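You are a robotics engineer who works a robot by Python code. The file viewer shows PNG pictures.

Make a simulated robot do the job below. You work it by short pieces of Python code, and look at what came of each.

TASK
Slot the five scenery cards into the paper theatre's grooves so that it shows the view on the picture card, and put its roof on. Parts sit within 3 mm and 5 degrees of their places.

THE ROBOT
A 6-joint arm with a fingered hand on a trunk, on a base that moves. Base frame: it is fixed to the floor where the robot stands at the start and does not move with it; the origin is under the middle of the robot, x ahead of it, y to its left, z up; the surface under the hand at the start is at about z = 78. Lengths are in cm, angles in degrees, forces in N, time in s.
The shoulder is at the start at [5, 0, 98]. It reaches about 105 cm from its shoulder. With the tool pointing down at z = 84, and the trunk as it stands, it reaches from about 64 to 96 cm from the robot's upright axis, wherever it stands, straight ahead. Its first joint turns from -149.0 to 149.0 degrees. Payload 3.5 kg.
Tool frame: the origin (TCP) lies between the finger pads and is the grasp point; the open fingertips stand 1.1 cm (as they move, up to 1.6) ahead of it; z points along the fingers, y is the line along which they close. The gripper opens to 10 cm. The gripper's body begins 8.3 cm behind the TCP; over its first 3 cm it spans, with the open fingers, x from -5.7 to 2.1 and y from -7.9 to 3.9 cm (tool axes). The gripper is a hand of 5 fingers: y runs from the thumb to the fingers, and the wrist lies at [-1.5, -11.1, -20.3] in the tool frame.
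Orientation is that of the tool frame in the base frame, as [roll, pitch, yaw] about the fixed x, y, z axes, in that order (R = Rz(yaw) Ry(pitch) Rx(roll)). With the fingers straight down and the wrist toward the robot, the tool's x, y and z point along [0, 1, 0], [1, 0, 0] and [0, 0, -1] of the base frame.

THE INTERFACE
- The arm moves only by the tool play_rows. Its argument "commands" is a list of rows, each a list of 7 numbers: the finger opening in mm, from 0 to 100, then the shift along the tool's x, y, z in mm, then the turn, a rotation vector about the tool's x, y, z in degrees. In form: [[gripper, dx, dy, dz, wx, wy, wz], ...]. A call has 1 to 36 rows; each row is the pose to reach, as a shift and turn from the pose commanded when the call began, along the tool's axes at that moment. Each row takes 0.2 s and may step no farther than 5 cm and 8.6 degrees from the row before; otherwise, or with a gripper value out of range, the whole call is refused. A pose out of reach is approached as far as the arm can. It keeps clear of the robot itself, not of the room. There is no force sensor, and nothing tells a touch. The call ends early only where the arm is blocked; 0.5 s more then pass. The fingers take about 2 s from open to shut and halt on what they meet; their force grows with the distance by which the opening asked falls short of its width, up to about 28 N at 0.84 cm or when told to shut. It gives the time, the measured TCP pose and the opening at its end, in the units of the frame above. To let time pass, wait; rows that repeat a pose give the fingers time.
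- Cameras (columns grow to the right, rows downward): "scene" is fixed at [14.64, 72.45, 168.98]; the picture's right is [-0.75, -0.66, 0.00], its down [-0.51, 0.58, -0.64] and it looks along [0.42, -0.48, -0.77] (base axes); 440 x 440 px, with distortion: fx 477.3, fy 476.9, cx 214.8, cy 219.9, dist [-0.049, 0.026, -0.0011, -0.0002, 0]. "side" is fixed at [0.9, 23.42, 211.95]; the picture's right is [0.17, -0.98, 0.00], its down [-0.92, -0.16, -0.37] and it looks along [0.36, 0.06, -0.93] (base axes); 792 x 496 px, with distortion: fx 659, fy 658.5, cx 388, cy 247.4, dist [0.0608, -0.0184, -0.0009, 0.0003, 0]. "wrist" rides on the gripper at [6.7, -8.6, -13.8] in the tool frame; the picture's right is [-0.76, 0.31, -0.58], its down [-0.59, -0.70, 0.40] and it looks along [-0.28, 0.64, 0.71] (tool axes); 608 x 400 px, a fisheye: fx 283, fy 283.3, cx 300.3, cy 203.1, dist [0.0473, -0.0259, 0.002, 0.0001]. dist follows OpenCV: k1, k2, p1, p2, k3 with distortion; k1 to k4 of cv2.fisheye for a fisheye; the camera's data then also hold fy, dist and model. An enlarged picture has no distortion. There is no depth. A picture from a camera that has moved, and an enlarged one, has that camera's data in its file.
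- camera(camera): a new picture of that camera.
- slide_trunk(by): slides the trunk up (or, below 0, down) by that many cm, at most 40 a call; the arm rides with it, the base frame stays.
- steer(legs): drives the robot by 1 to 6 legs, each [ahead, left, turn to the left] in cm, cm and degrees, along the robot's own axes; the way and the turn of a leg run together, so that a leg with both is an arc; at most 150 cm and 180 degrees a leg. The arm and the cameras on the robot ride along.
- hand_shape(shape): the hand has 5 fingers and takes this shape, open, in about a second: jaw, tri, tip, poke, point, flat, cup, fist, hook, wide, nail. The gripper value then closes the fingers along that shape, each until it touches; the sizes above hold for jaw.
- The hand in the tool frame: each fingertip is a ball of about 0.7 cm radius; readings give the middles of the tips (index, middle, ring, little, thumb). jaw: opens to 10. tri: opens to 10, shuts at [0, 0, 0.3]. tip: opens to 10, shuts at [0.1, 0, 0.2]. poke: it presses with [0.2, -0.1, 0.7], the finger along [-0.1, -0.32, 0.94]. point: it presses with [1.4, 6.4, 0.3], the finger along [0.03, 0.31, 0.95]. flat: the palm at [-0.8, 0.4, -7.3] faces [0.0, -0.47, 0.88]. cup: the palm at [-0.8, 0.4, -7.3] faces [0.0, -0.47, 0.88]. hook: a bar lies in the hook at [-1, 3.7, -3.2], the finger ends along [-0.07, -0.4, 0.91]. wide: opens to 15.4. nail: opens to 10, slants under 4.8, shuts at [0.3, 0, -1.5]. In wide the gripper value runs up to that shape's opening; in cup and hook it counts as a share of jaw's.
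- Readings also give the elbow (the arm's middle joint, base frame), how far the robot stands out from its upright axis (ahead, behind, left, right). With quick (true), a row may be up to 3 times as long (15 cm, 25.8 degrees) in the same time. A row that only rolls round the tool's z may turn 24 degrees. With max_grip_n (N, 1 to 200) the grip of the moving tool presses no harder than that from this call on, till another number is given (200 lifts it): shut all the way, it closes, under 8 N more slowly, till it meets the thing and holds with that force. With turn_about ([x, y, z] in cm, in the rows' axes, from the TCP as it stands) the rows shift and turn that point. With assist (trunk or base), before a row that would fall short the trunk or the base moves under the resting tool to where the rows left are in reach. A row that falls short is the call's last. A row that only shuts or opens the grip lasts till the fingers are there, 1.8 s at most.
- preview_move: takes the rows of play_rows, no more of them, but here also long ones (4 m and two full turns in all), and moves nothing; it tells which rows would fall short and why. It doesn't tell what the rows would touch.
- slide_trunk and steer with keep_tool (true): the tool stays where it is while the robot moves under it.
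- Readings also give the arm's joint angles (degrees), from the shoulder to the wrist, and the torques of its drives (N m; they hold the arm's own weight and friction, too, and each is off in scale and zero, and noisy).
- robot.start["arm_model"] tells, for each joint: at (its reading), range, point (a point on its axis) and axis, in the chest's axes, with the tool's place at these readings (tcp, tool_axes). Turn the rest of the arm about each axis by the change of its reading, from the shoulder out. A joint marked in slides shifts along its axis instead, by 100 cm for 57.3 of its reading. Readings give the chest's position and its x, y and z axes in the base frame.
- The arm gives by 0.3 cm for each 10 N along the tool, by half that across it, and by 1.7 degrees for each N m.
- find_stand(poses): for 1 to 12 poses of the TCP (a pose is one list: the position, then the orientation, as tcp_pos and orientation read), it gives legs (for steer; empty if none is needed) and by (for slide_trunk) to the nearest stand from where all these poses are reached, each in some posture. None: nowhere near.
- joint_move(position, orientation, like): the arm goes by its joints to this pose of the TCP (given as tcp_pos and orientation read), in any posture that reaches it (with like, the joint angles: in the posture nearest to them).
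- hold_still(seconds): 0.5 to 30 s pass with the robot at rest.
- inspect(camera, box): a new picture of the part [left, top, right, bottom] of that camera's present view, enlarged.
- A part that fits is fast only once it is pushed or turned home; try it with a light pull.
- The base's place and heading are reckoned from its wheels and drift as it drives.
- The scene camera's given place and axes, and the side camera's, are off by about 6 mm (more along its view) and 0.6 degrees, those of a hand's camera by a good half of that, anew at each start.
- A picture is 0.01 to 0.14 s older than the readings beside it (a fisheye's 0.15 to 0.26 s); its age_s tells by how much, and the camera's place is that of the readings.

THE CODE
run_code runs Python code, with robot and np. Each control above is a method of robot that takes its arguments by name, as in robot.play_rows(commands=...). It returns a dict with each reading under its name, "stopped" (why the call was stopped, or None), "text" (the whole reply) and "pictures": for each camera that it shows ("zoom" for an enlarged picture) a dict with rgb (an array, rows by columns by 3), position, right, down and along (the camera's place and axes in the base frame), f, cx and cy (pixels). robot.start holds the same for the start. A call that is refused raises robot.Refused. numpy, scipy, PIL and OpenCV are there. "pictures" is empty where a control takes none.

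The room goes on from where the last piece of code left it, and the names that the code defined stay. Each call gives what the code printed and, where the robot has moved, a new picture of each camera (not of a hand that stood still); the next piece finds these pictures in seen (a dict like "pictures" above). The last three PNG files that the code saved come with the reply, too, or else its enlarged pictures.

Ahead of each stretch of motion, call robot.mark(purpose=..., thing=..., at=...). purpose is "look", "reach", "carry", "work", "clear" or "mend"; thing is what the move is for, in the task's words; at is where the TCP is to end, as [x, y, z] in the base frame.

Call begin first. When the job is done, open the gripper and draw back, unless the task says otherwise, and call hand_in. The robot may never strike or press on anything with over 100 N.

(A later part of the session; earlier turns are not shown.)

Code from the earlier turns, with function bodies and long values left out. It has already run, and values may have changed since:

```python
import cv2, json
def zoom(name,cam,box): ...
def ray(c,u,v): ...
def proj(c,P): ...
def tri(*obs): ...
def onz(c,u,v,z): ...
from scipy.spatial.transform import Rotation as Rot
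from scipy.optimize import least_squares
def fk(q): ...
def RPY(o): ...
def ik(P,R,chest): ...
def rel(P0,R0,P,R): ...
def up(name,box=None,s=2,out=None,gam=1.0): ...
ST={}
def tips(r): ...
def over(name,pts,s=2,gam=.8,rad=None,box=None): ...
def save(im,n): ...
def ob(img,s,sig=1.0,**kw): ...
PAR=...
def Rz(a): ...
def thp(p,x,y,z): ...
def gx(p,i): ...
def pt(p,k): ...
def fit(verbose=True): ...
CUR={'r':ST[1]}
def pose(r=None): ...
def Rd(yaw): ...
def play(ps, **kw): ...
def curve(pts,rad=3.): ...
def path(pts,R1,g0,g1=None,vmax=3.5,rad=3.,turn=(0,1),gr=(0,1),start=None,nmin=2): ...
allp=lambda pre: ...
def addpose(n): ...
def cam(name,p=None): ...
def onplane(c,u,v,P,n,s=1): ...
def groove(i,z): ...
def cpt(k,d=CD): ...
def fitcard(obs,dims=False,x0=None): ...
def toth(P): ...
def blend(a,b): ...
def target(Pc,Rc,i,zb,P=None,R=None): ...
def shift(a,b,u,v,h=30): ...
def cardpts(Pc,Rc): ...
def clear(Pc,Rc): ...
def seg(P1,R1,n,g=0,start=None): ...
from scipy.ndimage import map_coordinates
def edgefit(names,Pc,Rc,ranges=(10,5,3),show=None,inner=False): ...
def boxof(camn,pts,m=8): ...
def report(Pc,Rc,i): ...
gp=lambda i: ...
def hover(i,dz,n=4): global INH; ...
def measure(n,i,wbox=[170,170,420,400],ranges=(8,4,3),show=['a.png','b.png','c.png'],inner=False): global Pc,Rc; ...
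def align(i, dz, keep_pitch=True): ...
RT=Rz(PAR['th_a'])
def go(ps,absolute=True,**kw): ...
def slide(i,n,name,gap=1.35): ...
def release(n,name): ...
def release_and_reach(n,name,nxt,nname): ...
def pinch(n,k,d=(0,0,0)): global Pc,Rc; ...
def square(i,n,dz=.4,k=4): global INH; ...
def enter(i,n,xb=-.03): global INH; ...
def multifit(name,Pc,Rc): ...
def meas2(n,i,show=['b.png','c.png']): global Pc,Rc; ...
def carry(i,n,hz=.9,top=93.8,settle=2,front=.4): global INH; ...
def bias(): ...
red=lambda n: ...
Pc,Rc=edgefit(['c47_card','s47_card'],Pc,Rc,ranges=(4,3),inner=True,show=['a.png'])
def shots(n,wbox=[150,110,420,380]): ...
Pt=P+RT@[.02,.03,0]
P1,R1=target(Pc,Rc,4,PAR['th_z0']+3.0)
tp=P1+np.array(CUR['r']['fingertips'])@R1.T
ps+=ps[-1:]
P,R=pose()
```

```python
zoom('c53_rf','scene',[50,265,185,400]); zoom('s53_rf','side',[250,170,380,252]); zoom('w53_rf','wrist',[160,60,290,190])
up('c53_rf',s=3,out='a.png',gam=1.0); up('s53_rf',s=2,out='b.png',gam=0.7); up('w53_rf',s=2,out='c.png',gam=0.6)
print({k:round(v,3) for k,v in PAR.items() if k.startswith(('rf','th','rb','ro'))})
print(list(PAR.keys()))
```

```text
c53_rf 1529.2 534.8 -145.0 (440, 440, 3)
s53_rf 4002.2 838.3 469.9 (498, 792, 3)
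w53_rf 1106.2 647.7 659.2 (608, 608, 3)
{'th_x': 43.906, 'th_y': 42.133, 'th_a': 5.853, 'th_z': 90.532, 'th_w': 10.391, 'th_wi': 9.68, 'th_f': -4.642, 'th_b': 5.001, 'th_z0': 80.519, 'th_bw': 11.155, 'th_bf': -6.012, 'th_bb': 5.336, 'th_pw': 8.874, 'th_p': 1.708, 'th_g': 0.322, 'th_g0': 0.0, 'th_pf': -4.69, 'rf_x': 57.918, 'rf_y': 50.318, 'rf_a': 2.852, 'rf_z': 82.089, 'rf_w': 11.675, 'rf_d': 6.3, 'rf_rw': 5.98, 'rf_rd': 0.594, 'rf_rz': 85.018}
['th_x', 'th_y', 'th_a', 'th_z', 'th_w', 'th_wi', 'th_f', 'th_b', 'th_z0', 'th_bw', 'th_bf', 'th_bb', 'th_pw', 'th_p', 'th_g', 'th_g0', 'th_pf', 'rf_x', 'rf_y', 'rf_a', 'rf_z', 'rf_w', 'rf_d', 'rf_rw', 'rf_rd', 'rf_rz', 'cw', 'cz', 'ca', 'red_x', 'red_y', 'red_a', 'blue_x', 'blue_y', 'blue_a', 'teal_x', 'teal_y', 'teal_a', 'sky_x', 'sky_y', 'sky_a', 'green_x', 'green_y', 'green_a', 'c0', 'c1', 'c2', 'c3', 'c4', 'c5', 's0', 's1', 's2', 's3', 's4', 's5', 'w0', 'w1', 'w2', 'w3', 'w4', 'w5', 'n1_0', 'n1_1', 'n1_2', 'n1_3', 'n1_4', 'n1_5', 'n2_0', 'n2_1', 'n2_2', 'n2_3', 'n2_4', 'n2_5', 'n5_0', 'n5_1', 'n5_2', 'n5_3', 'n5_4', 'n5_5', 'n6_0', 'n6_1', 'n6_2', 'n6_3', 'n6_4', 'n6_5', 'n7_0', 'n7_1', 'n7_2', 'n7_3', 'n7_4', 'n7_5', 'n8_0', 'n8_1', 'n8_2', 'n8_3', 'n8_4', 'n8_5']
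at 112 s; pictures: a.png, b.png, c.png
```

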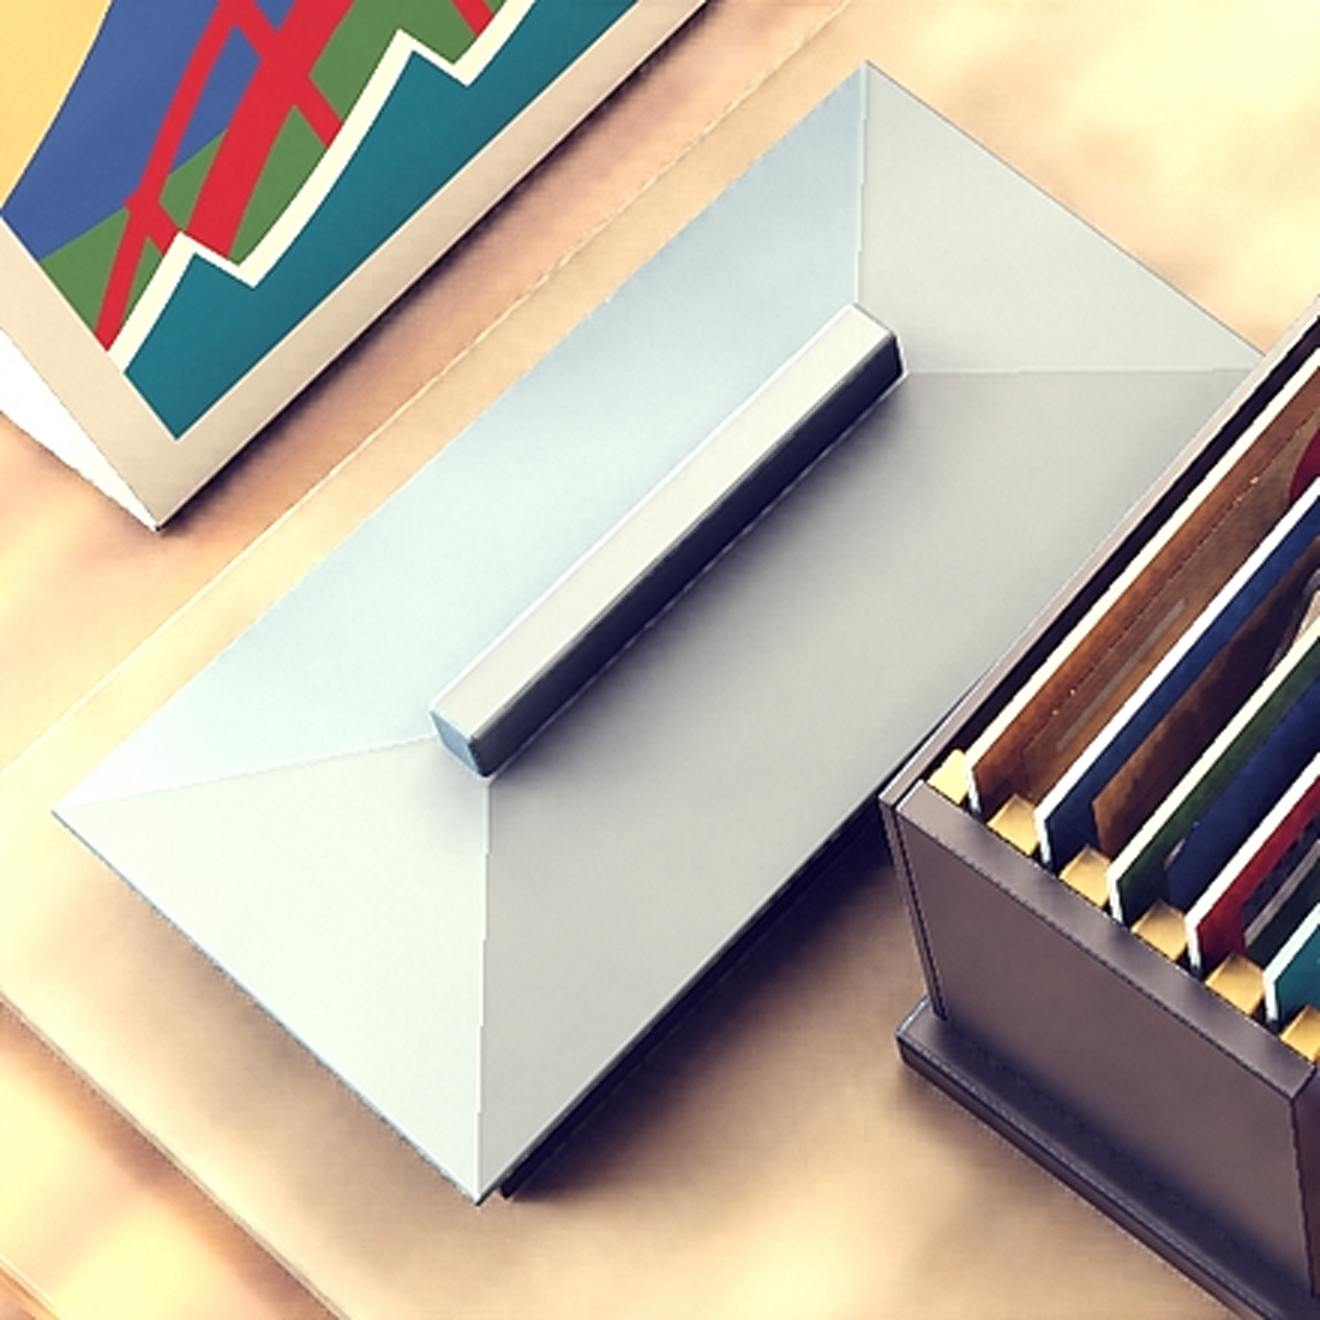

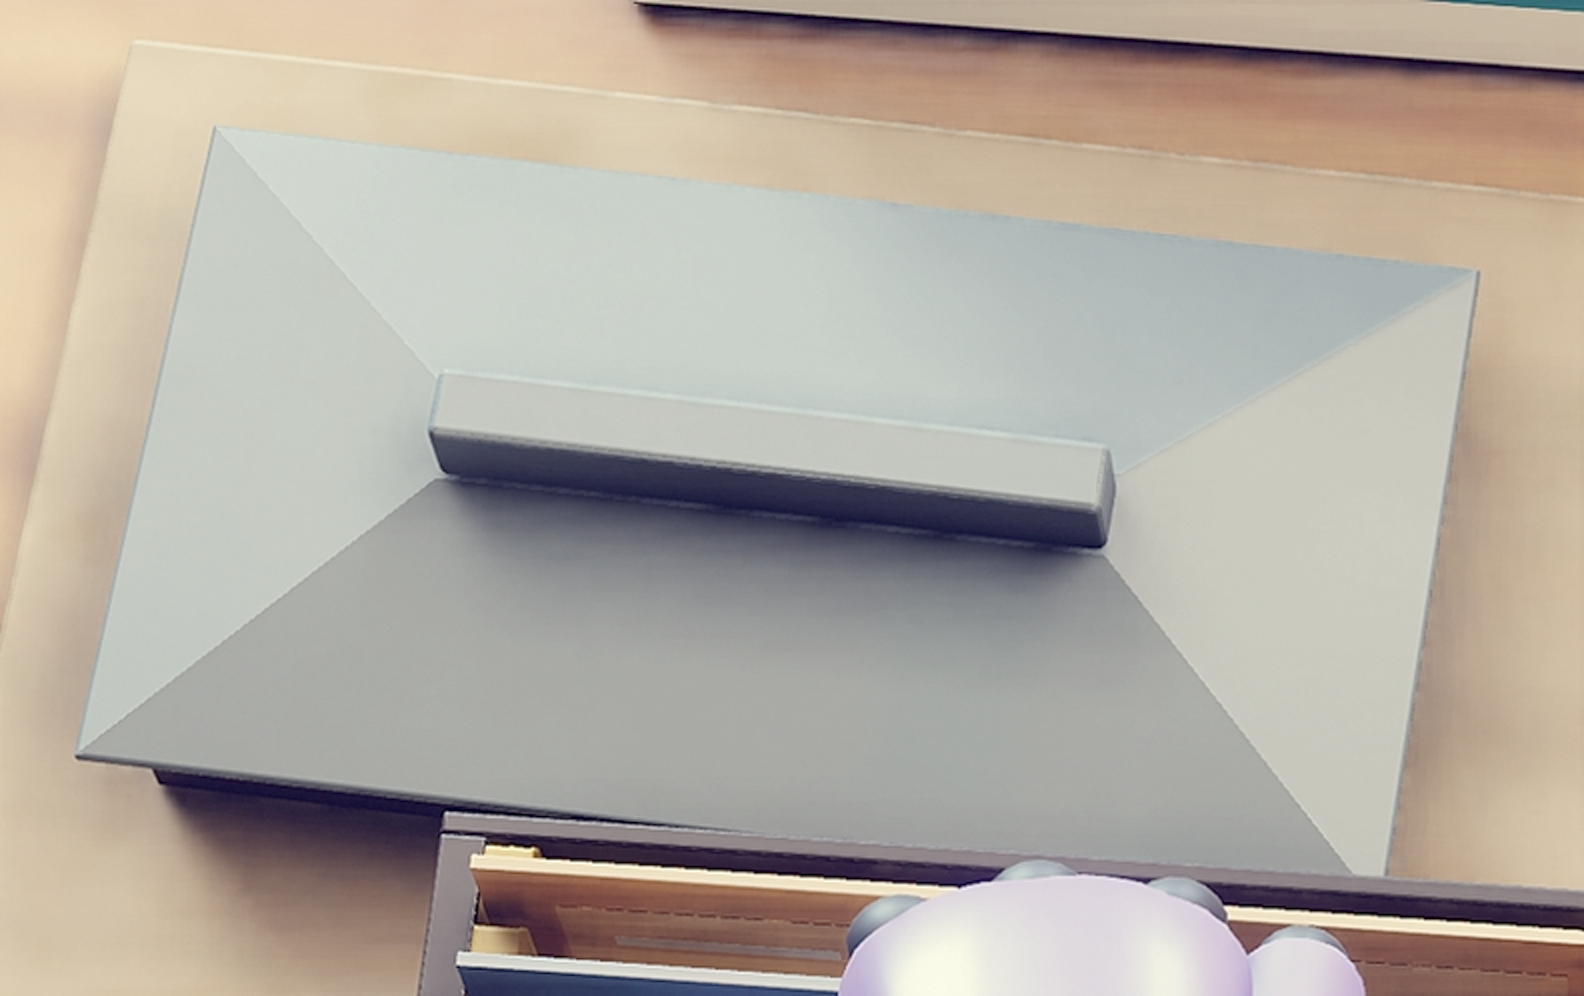

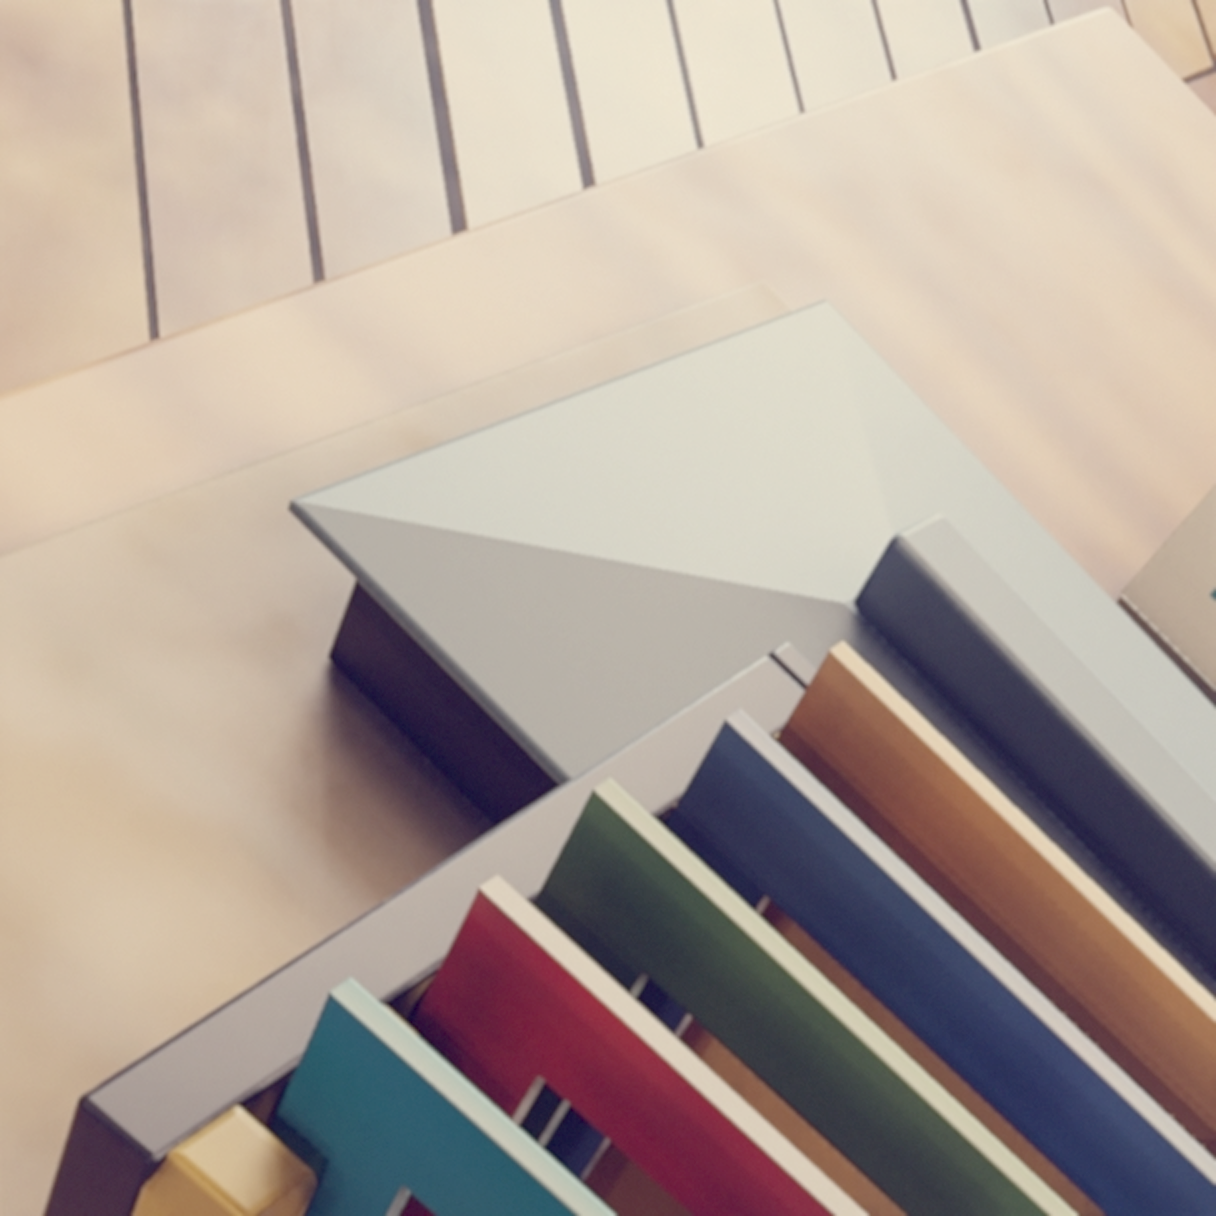

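```python
def U(p,s): return ((p[0]+.5)/s-.5,(p[1]+.5)/s-.5)
def torf(P): return Rz(PAR['rf_a']).T@(np.array(P)-[PAR['rf_x'],PAR['rf_y'],0])
def tri2(obs):
    cs=[(cam(n),U(p,s)) for n,p,s in obs]
    f=lambda X:np.concatenate([proj(c,X)[0]-u for c,u in cs])
    r=least_squares(f,[52,60,82]);return r.x,np.round(r.fun,1)
for nm,o in dict(skirt=[(508,1198),(161,784),(331,657)],ridgebase=[(487,777),(445,474),(856,602)],eave=[(479,1201),(77,756),(290,505)],rtop=[(473,742),(431,430),(896,540)]).items():
    obs=list(zip(['c53_rf','s53_rf','w53_rf'],o,[3,2,2]))
    X,e=tri2(obs);X2,e2=tri2(obs[:2]);print(nm,torf(X),e,'| fixed only',torf(X2),e2)
```

```text
skirt [-5.56 10.84 79.33] [ 0.7 -0.8 -0.6 -0.8 -0.5  0.5] | fixed only [-5.5  10.87 79.13] [ 0.2  0.2  0.  -0.2]
ridgebase [-0.79  5.91 83.75] [ 1.7 -0.9 -1.4 -1.4 -0.4  0.9] | fixed only [-0.65  5.94 83.38] [ 0.8  0.7  0.  -0.6]
eave [-6.37 11.68 82.18] [ 0.6  0.2 -0.7 -0.2  0.3  0.3] | fixed only [-6.33 11.68 82.09] [ 0.3  0.3  0.  -0.3]
rtop [-0.63  5.94 85.11] [ 0.1 -0.4 -0.2 -0.1 -0.2  0.1] | fixed only [-0.61  5.95 85.05] [-0.1 -0.1 -0.   0.1]
at 112 s; pictures: none, as the robot has not moved
```

```python
P,R=pose()
GR=np.array([PAR['rf_x'],PAR['rf_y'],84.72])
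robot.mark(purpose='reach',thing='roof',at=[float(v) for v in GR])
ps=path([P+[0,0,2.8],[GR[0],GR[1],P[2]+2.8],GR],Rd(PAR['rf_a']),13,28,vmax=3.8,rad=[2.6,6.],turn=(.08,.7),gr=(.08,.5))
ps+=[(28,GR,Rd(PAR['rf_a']))]*2
for g,p,r in ps: print(round(g),p.round(1),end='; ')
ST[54]=go(ps,absolute=False)
zoom('c54_rf','scene',[50,255,195,400]); zoom('s54_rf','side',[250,160,400,255]); zoom('w54_rf','wrist',[150,110,420,380])
zoom('s54_th','side',[270,222,402,305]); zoom('c54_th','scene',[132,265,272,405])
rp=[pt(PAR,k) for k in('rf_FL','rf_FR','rf_BL','rf_BR','rf_rFL','rf_rFR','rf_rBL','rf_rBR')]
save(over(cam('w54_rf'),rp+list(tips(CUR['r'])[[0,1,4]]),s=2),'a.png');save(over(cam('c54_rf'),rp+list(tips(CUR['r'])[[0,1,4]]),s=2),'b.png');up('s54_th',s=2,out='c.png',gam=.8)
print([torf(t).round(2) for t in tips(CUR['r'])])
```

```text
13 [40.3 41.8 94.1]; 13 [40.7 42.  95.5]; 15 [42.4 42.8 96.4]; 18 [44.9 44.  96.4]; 22 [47.8 45.4 96.4]; 26 [50.9 46.9 96.4]; 28 [54.1 48.5 96.2]; 28 [56.8 49.8 94.6]; 28 [57.8 50.3 91.7]; 28 [57.9 50.3 88.9]; 28 [57.9 50.3 86.7]; 28 [57.9 50.3 85.2]; 28 [57.9 50.3 84.7]; 28 [57.9 50.3 84.7]; 28 [57.9 50.3 84.7]; t 114.8 tcp [57.96, 50.24, 84.77] [179.9, 0.3, 93.2] grip 2.79 stopped None | aim [57.92 50.32 84.72] [180.     0.    92.85]
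d [-0.28  0.03 -0.08] tips [[0.9, 2.08, 0.37], [-0.92, 2.18, 0.45], [-2.28, -1.73, -4.12], [-3.33, -1.57, -4.92], [-0.02, -2.27, 0.17]] tq [-1.1, 22.71, 0.18, 0.96, -0.18, 0.65, -0.21]
c54_rf 1424.8 498.4 -105.0 (440, 440, 3)
s54_rf 3459.4 725.8 458.3 (498, 792, 3)
w54_rf 513.4 344.6 196.7 (608, 608, 3)
s54_th 3952.2 707.1 152.4 (498, 792, 3)
c54_th 1480.4 260.0 -140.1 (440, 440, 3)
[array([ 2.11,  0.83, 84.4 ]), array([ 2.22, -0.99, 84.33]), array([-1.69, -2.35, 88.9 ]), array([-1.52, -3.39, 89.7 ]), array([-2.23, -0.11, 84.6 ])]
at 115 s; pictures: scene, wrist, side, a.png, b.png, c.png
```

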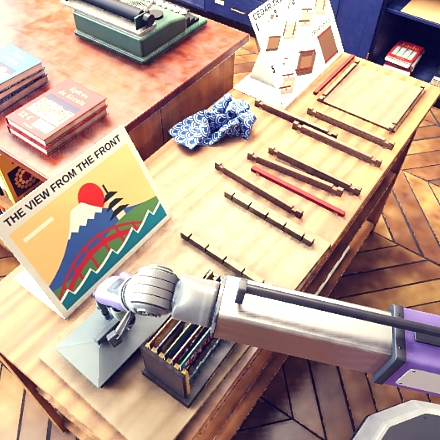

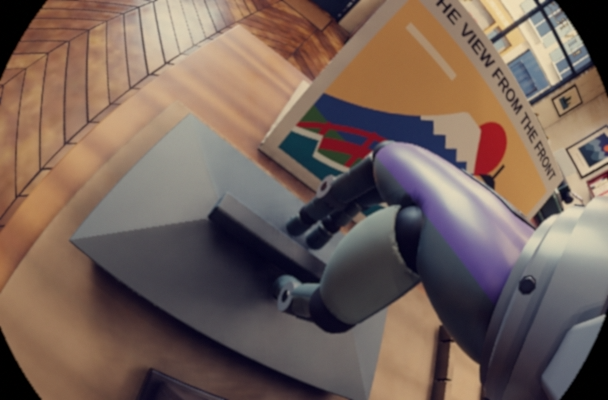

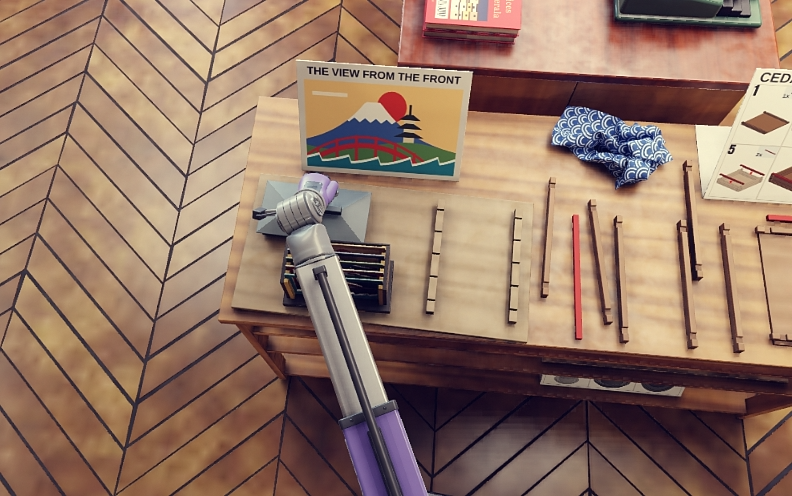

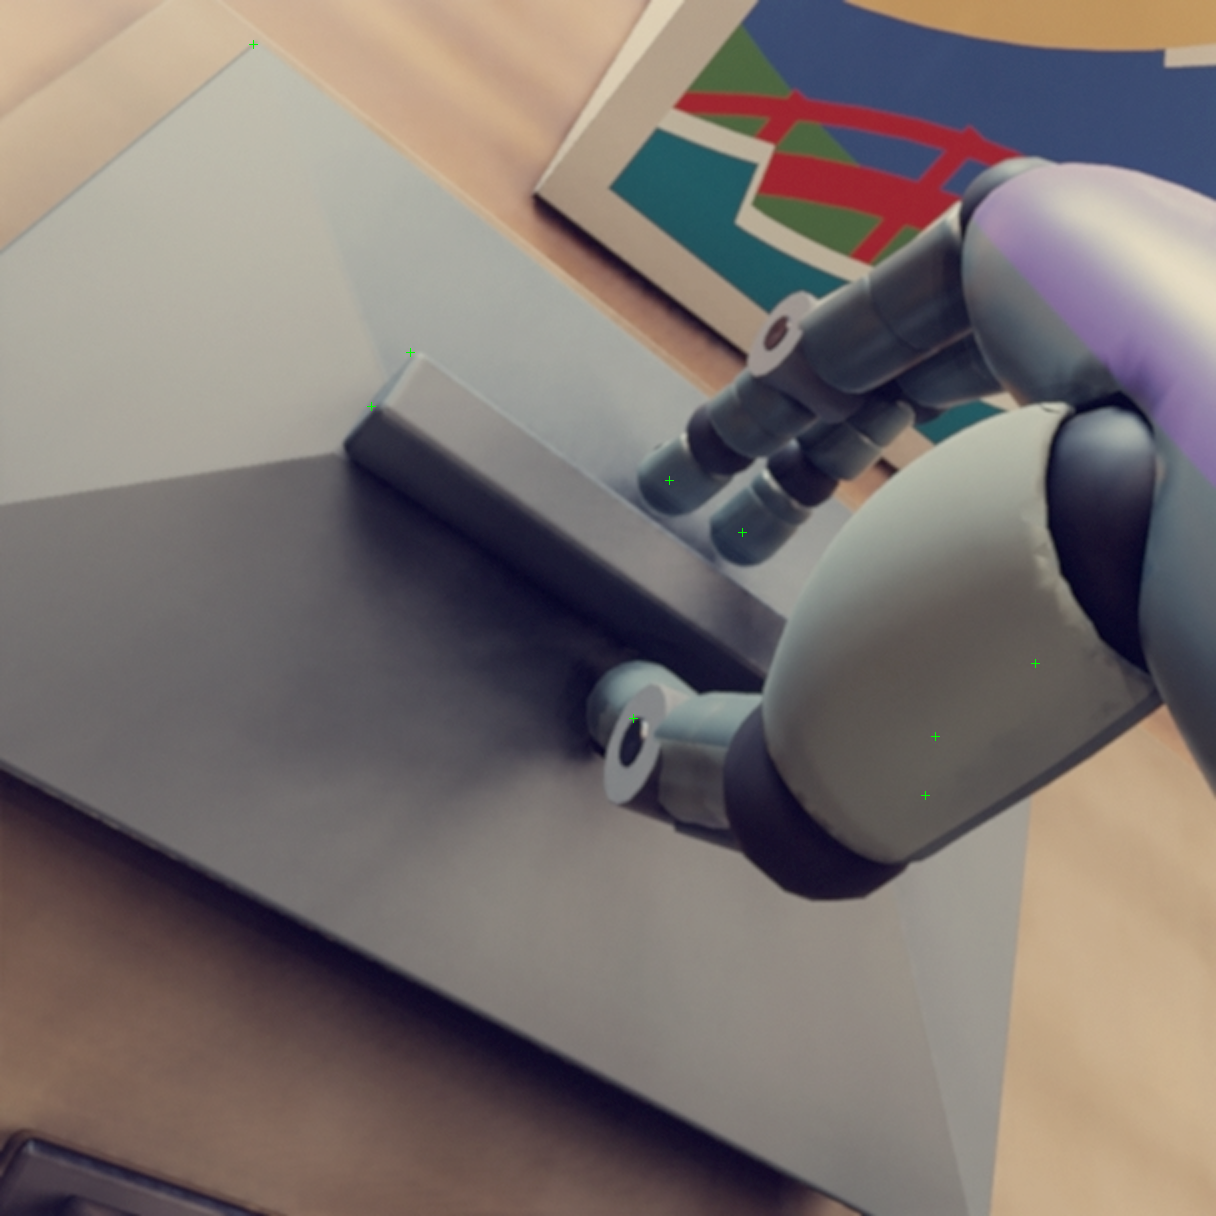

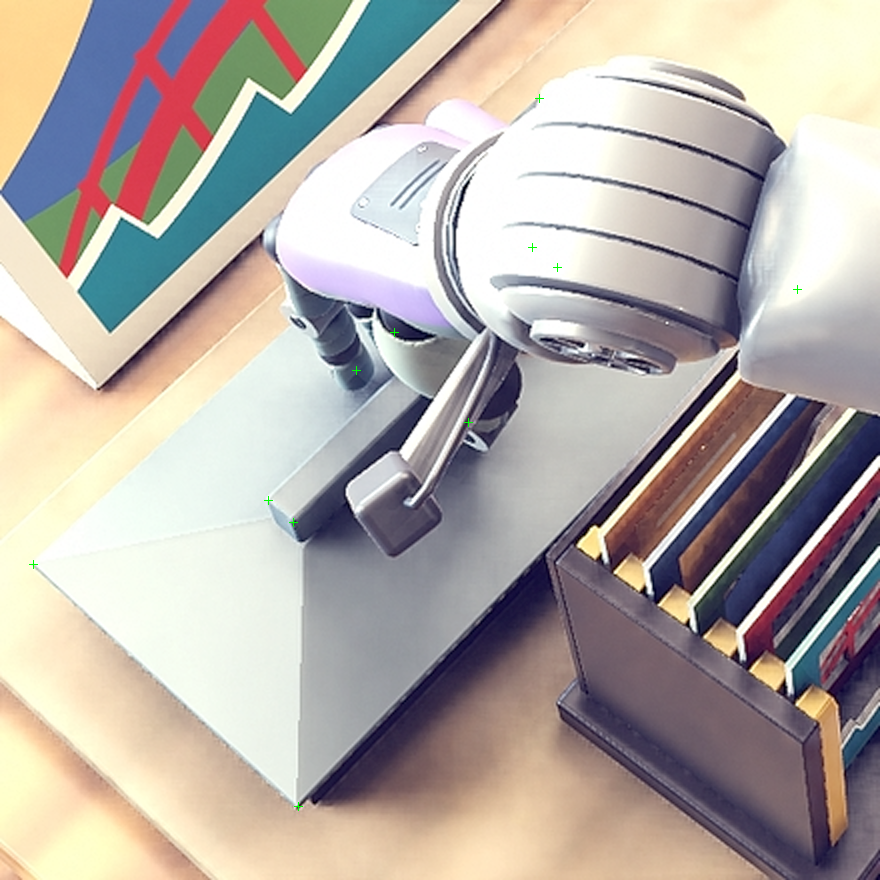

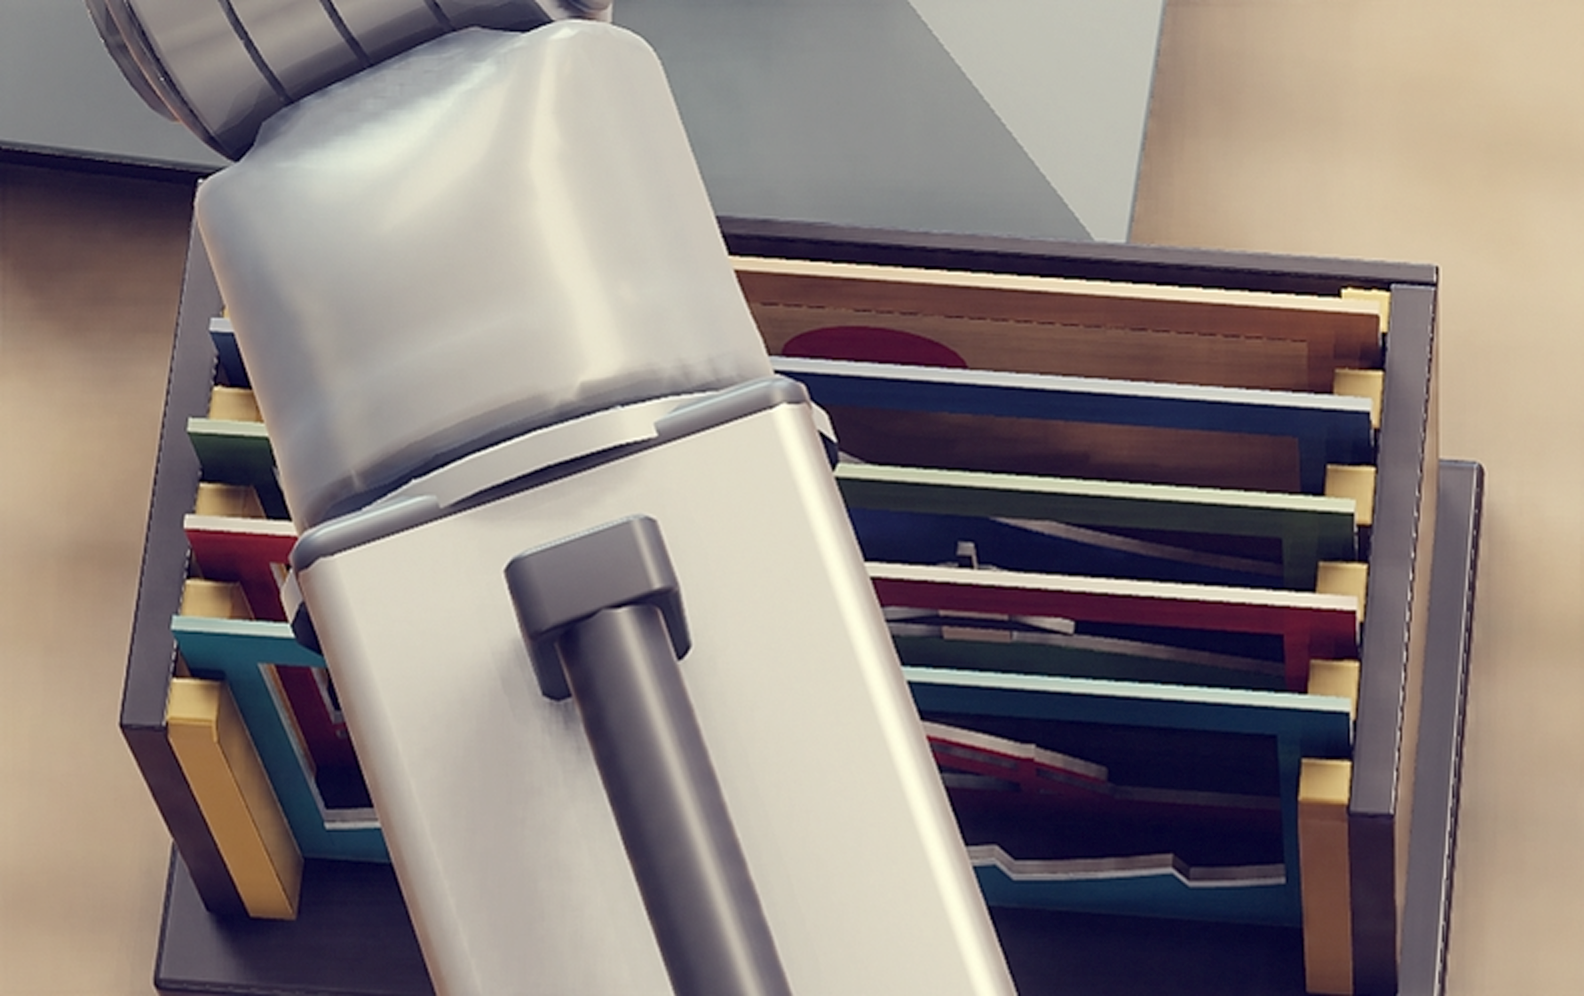

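```python
P,R=pose()
robot.mark(purpose='reach',thing='roof',at=[float(v) for v in P+[0,0,-.1]])
Pg=P+[0,.04,-.12]
ST[55]=go([(18,Pg,R),(0,Pg,R),(0,Pg,R),(0,Pg,R)],absolute=False,max_grip_n=6)
zoom('c55_rf','scene',[50,255,195,400]); zoom('s55_rf','side',[250,160,400,255]); zoom('w55_rf','wrist',[150,110,420,380])
save(over(cam('w55_rf'),rp+list(tips(CUR['r'])[[0,1,4]]),s=2),'a.png');save(over(cam('s55_rf'),rp,s=2),'b.png')
print([torf(t).round(2) for t in tips(CUR['r'])])
```

```text
t 116.5 tcp [57.85, 50.41, 84.64] [-180.0, 0.4, 93.2] grip 1.16 stopped None | aim [57.96 50.28 84.65] [179.9   0.3  93.2]
d [-0.17 -0.1  -0.07] tips [[0.77, 1.13, 0.28], [-0.8, 1.11, 0.39], [-2.32, -1.86, -4.54], [-3.14, -1.74, -5.51], [0.02, -1.46, 0.32]] tq [-0.73, 20.93, 0.23, 1.53, -0.13, 0.62, -0.17]
c55_rf 1424.8 498.4 -105.0 (440, 440, 3)
s55_rf 3459.4 725.8 458.3 (498, 792, 3)
w55_rf 513.4 344.6 196.7 (608, 608, 3)
[array([ 1.06,  0.87, 84.35]), array([ 1.05, -0.7 , 84.26]), array([-1.91, -2.2 , 89.2 ]), array([-1.78, -3.02, 90.17]), array([-1.52,  0.1 , 84.32])]
at 117 s; pictures: scene, wrist, side, a.png, b.png
```

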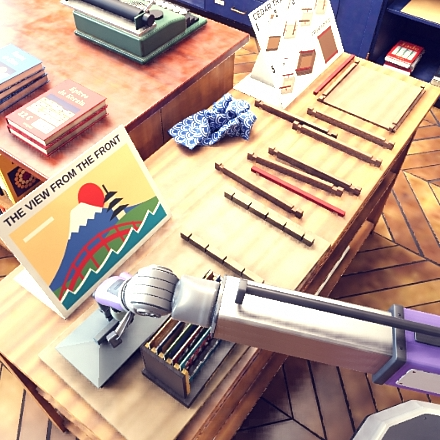

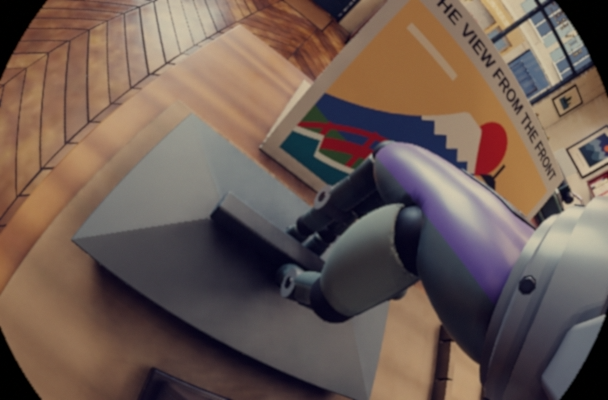

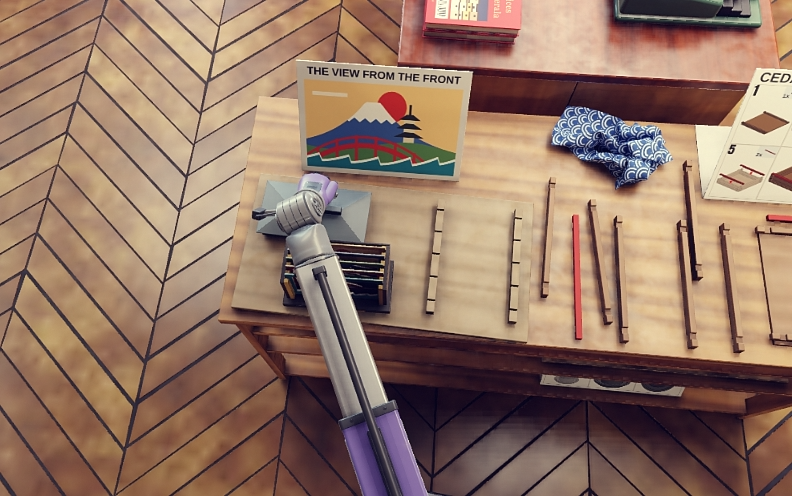

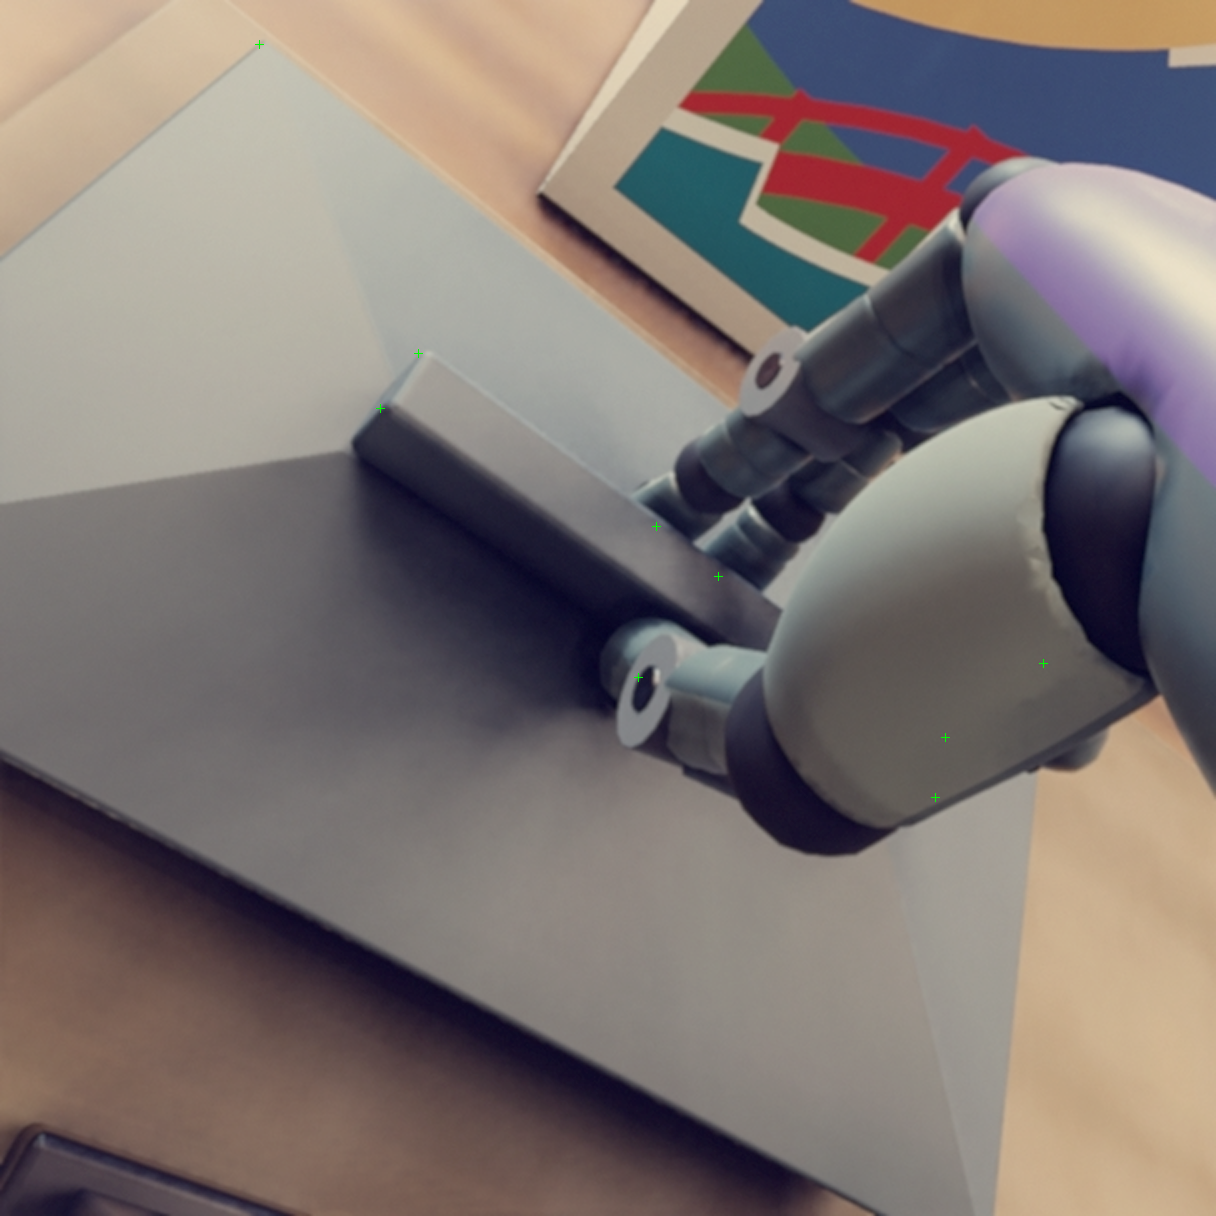

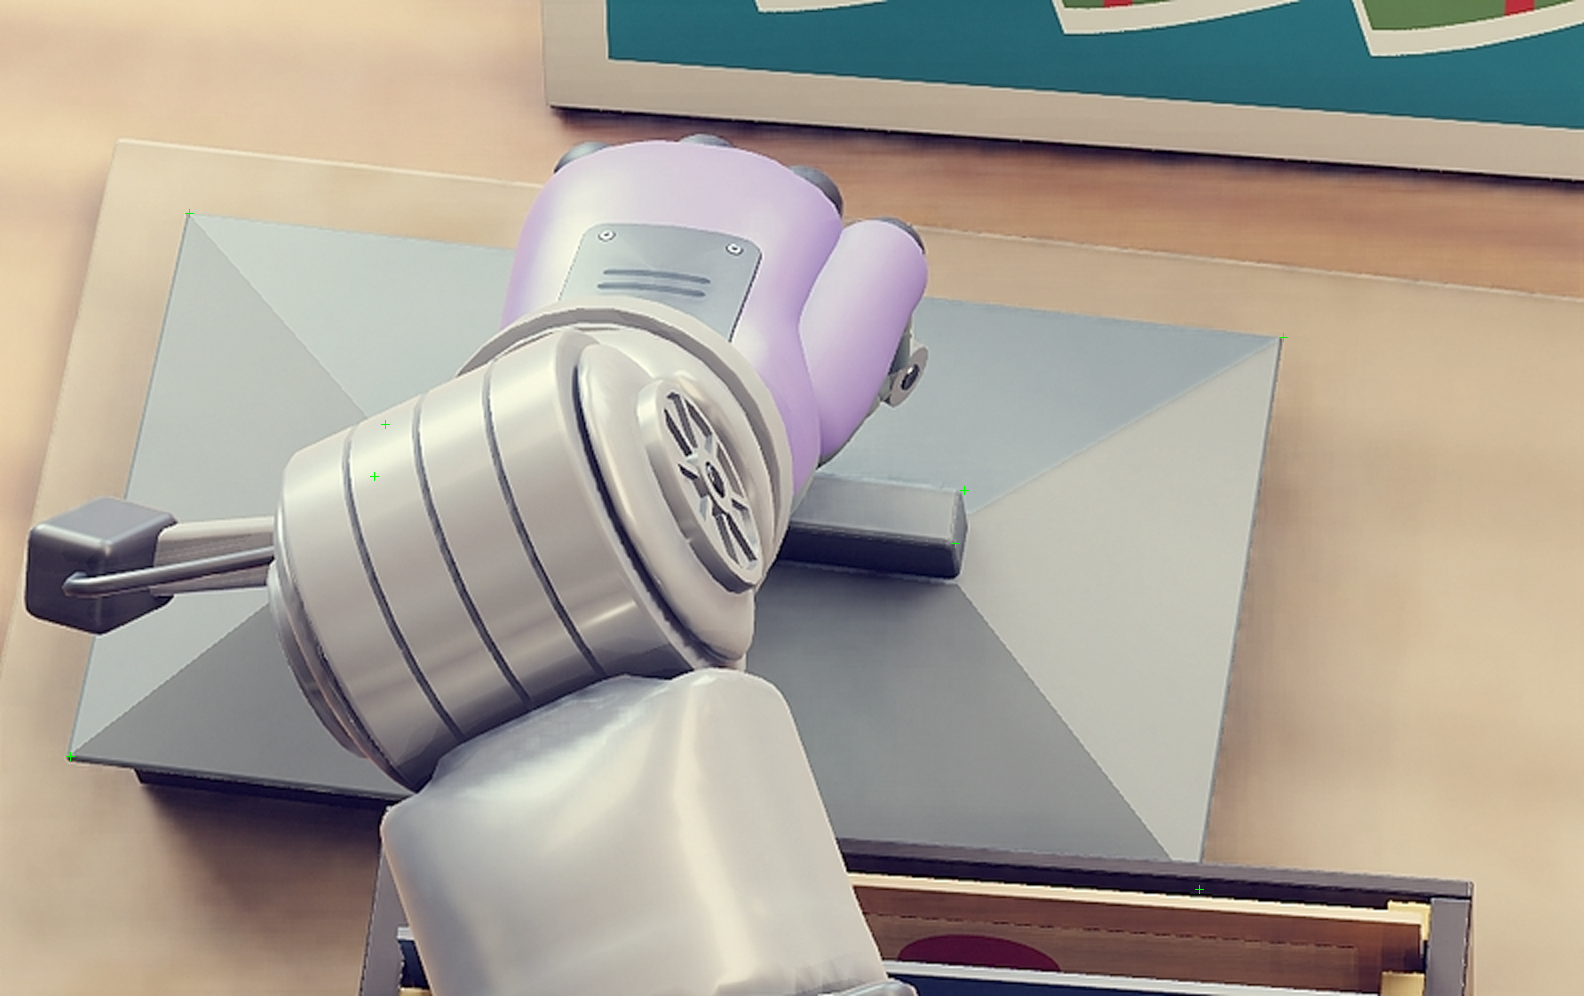

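```python
RF=dict(w=11.68,d=6.32,hx=.70,hy=6.05,hz=1.42,rz=2.95)
def rfpts():
    o={}
    for f,a in((-1,'F'),(1,'B')):
        for s,b in((1,'L'),(-1,'R')):
            o['e'+a+b]=np.array([f*RF['d'],s*RF['w'],0]);o['h'+a+b]=np.array([f*RF['hx'],s*RF['hy'],RF['hz']])
            o['r'+a+b]=np.array([f*.6,s*5.97,RF['rz']]);o['k'+a+b]=np.array([f*5.5,s*10.85,-2.65])
    return o
RE=[('eFL','eFR'),('eFR','eBR'),('eBR','eBL'),('eBL','eFL'),('eFL','hFL'),('eFR','hFR'),('eBL','hBL'),('eBR','hBR')]
def rffit(names,Pr,Rr,ranges=(10,5,3),show=None,shape=False,thr=2.5):
    cs=[cam(n) for n in names];ims=[cv2.GaussianBlur(c['rgb'].astype(np.float32),(0,0),.9) for c in cs]
    x=np.r_[Pr,0,0,0];R0=Rr;sk=['w','d','hy','hz'] if shape else []
    x=np.r_[x,[RF[k] for k in sk]]
    def PR(x):
        for k,v in zip(sk,x[6:]): RF[k]=v
        return x[:3],Rot.from_rotvec(np.radians(x[3:6])).as_matrix()@R0
    for rg in ranges:
        M=[];P_,R_=PR(x);q=rfpts()
        for c,im in zip(cs,ims):
            L=[];Uv=[];N=[]
            for ei,(a,b) in enumerate(RE):
                ts=np.linspace(.03,.97 if ei<4 else .85,50 if ei in(0,2) else 28);W=P_+(q[a]+ts[:,None]*(q[b]-q[a]))@R_.T
                if (((W-c['position'])@c['along'])<2).any(): continue
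                uv=proj(c,W);tg=proj(c,W+R_@(q[b]-q[a])*.01)-uv;tg/=np.linalg.norm(tg,axis=1)[:,None];n=np.stack([-tg[:,1],tg[:,0]],1)
                if ei<4: n*=np.sign(((uv-proj(c,P_+R_@[0,0,1]))*n).sum(1))[:,None]
                for t,p,nn,tt in zip(ts,uv,n,tg):
                    s=np.arange(-rg-2,rg+2.01,.25);pp=p+s[:,None]*nn
                    if pp.min()<3 or pp[:,0].max()>im.shape[1]-4 or pp[:,1].max()>im.shape[0]-4: continue
                    v=sum(np.stack([map_coordinates(im[...,k],(pp+o*tt).T[::-1],order=1) for k in range(3)],1) for o in(-2,0,2))/3
                    g=np.linalg.norm(np.gradient(v,axis=0),axis=1)*4
                    if g.max()<thr: continue
                    pk=[i for i in range(2,len(g)-2) if g[i]>=g[i-1] and g[i]>g[i+1] and g[i]>.4*g.max()]
                    if not pk: continue
                    i=pk[0] if ei<4 else max(pk,key=lambda i:g[i]);j=slice(max(i-4,0),i+5);ww=np.maximum(g[j]-.7*g[i],0);so=(s[j]*ww).sum()/ww.sum()
                    L.append((ei,t));Uv.append(p+so*nn);N.append(nn)
            M.append((c,np.array(L).reshape(-1,2),np.array(Uv).reshape(-1,2),np.array(N).reshape(-1,2)))
        def res(x):
            P_,R_=PR(x);q=rfpts();A=np.array([q[a] for a,b in RE]);B=np.array([q[b] for a,b in RE]);o=[]
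            for c,L,Uv,N in M:
                if len(L): e=L[:,0].astype(int);o.append(((proj(c,P_+(A[e]+L[:,1:]*(B[e]-A[e]))@R_.T)-Uv)*N).sum(1))
            return np.concatenate(o)
        s=least_squares(res,x,loss='cauchy',f_scale=max(.6,rg/5));x=s.x
    P_,R_=PR(x);ok=np.abs(s.fun)<1.2
    print('edge pts',len(s.fun),'inliers',ok.sum(),'rms',round(float(np.sqrt((s.fun[ok]**2).mean())),2),'P',P_,'rpy',Rot.from_matrix(R_).as_euler('xyz',degrees=True))
    if show:
        q=rfpts()
        for (c,L,Uv,N),f in zip(M,show):
            im=up(c,None,2,None,.7).copy()
            for a,b in RE:
                o=proj(c,P_+np.array([q[a],q[b]])@R_.T)*2+.5
                if np.abs(o).max()<2e4: cv2.polylines(im,[np.round(o*16).astype(np.int32)],False,(0,255,0),1,cv2.LINE_AA,4)
            for u in Uv: cv2.circle(im,tuple(np.round(u*2+.5).astype(int)),2,(255,0,255),-1)
            save(im,f)
    return P_,R_
Pr0=np.array([PAR['rf_x'],PAR['rf_y'],PAR['rf_z']]);Rr0=Rz(PAR['rf_a'])
Pr,Rr=rffit(['c53_rf','s53_rf'],Pr0,Rr0,ranges=(4,3,3),shape=True);print(RF)
Pr,Rr=rffit(['c55_rf','s55_rf'],Pr,Rr,ranges=(4,3))
pw,rw=rffit(['w55_rf'],Pr,Rr,ranges=(8,4,3))
P,R=pose();RIN=(R.T@(Pr-P),R.T@Rr);print(RIN)
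robot.mark(purpose='carry',thing='roof',at=[float(v) for v in P+[0,0,3]])
ST[56]=go([(0,P+[0,0,z],R) for z in(.25,.9,1.8,2.6,3,3)],absolute=False)
zoom('c56_rf','scene',[45,250,195,400]); zoom('s56_rf','side',[245,155,400,255]); zoom('w56_rf','wrist',[60,90,400,400])
P,R=pose();print('expected',P+R@RIN[0])
pw,rw=rffit(['w56_rf'],P+R@RIN[0],R@RIN[1],ranges=(14,8,4,3),show=['a.png'])
Pr,Rr=rffit(['c56_rf','s56_rf'],pw,rw,ranges=(8,4,3),show=['b.png','c.png'])
```

```text
edge pts 530 inliers 463 rms 0.47 P [57.91 50.37 82.13] rpy [-0.23 -0.61  2.73]
{'w': np.float64(11.640737633516384), 'd': np.float64(6.263669806385024), 'hx': 0.7, 'hy': np.float64(5.907627961984712), 'hz': np.float64(1.4607068791865916), 'rz': 2.95}
edge pts 472 inliers 333 rms 0.46 P [57.92 50.37 82.1 ] rpy [-0.1  -0.61  2.74]
edge pts 142 inliers 130 rms 0.35 P [57.91 50.26 82.28] rpy [ 0.11 -0.21  2.67]
(array([-0.03,  0.07,  2.54]), array([[-0.01,  1.  , -0.01],
       [ 1.  ,  0.01, -0.01],
       [-0.01, -0.01, -1.  ]]))
t 118.1 tcp [57.86, 50.24, 87.65] [-179.9, 0.4, 93.2] grip 1.13 stopped None | aim [57.85 50.41 87.64] [-180.     0.4   93.2]
d [-0.18  0.07 -0.08] tips [[0.77, 1.13, 0.28], [-0.85, 1.05, 0.41], [-2.34, -1.94, -5.63], [-3.21, -1.65, -6.32], [0.02, -1.46, 0.32]] tq [-1.08, 25.17, 0.64, 2.3, -0.22, 0.85, -0.18]
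c56_rf 1377.0 496.4 -87.0 (440, 440, 3)
s56_rf 3285.0 721.5 460.2 (498, 792, 3)
w56_rf 327.7 465.7 204.3 (608, 608, 3)
expected [57.93 50.2  85.11]
edge pts 207 inliers 183 rms 0.33 P [57.81 50.3  85.08] rpy [-0.21 -0.03  0.8 ]
edge pts 472 inliers 362 rms 0.43 P [57.84 50.24 85.03] rpy [-0.38 -0.5   0.96]
at 118 s; pictures: scene, wrist, side, a.png, b.png, c.png
```

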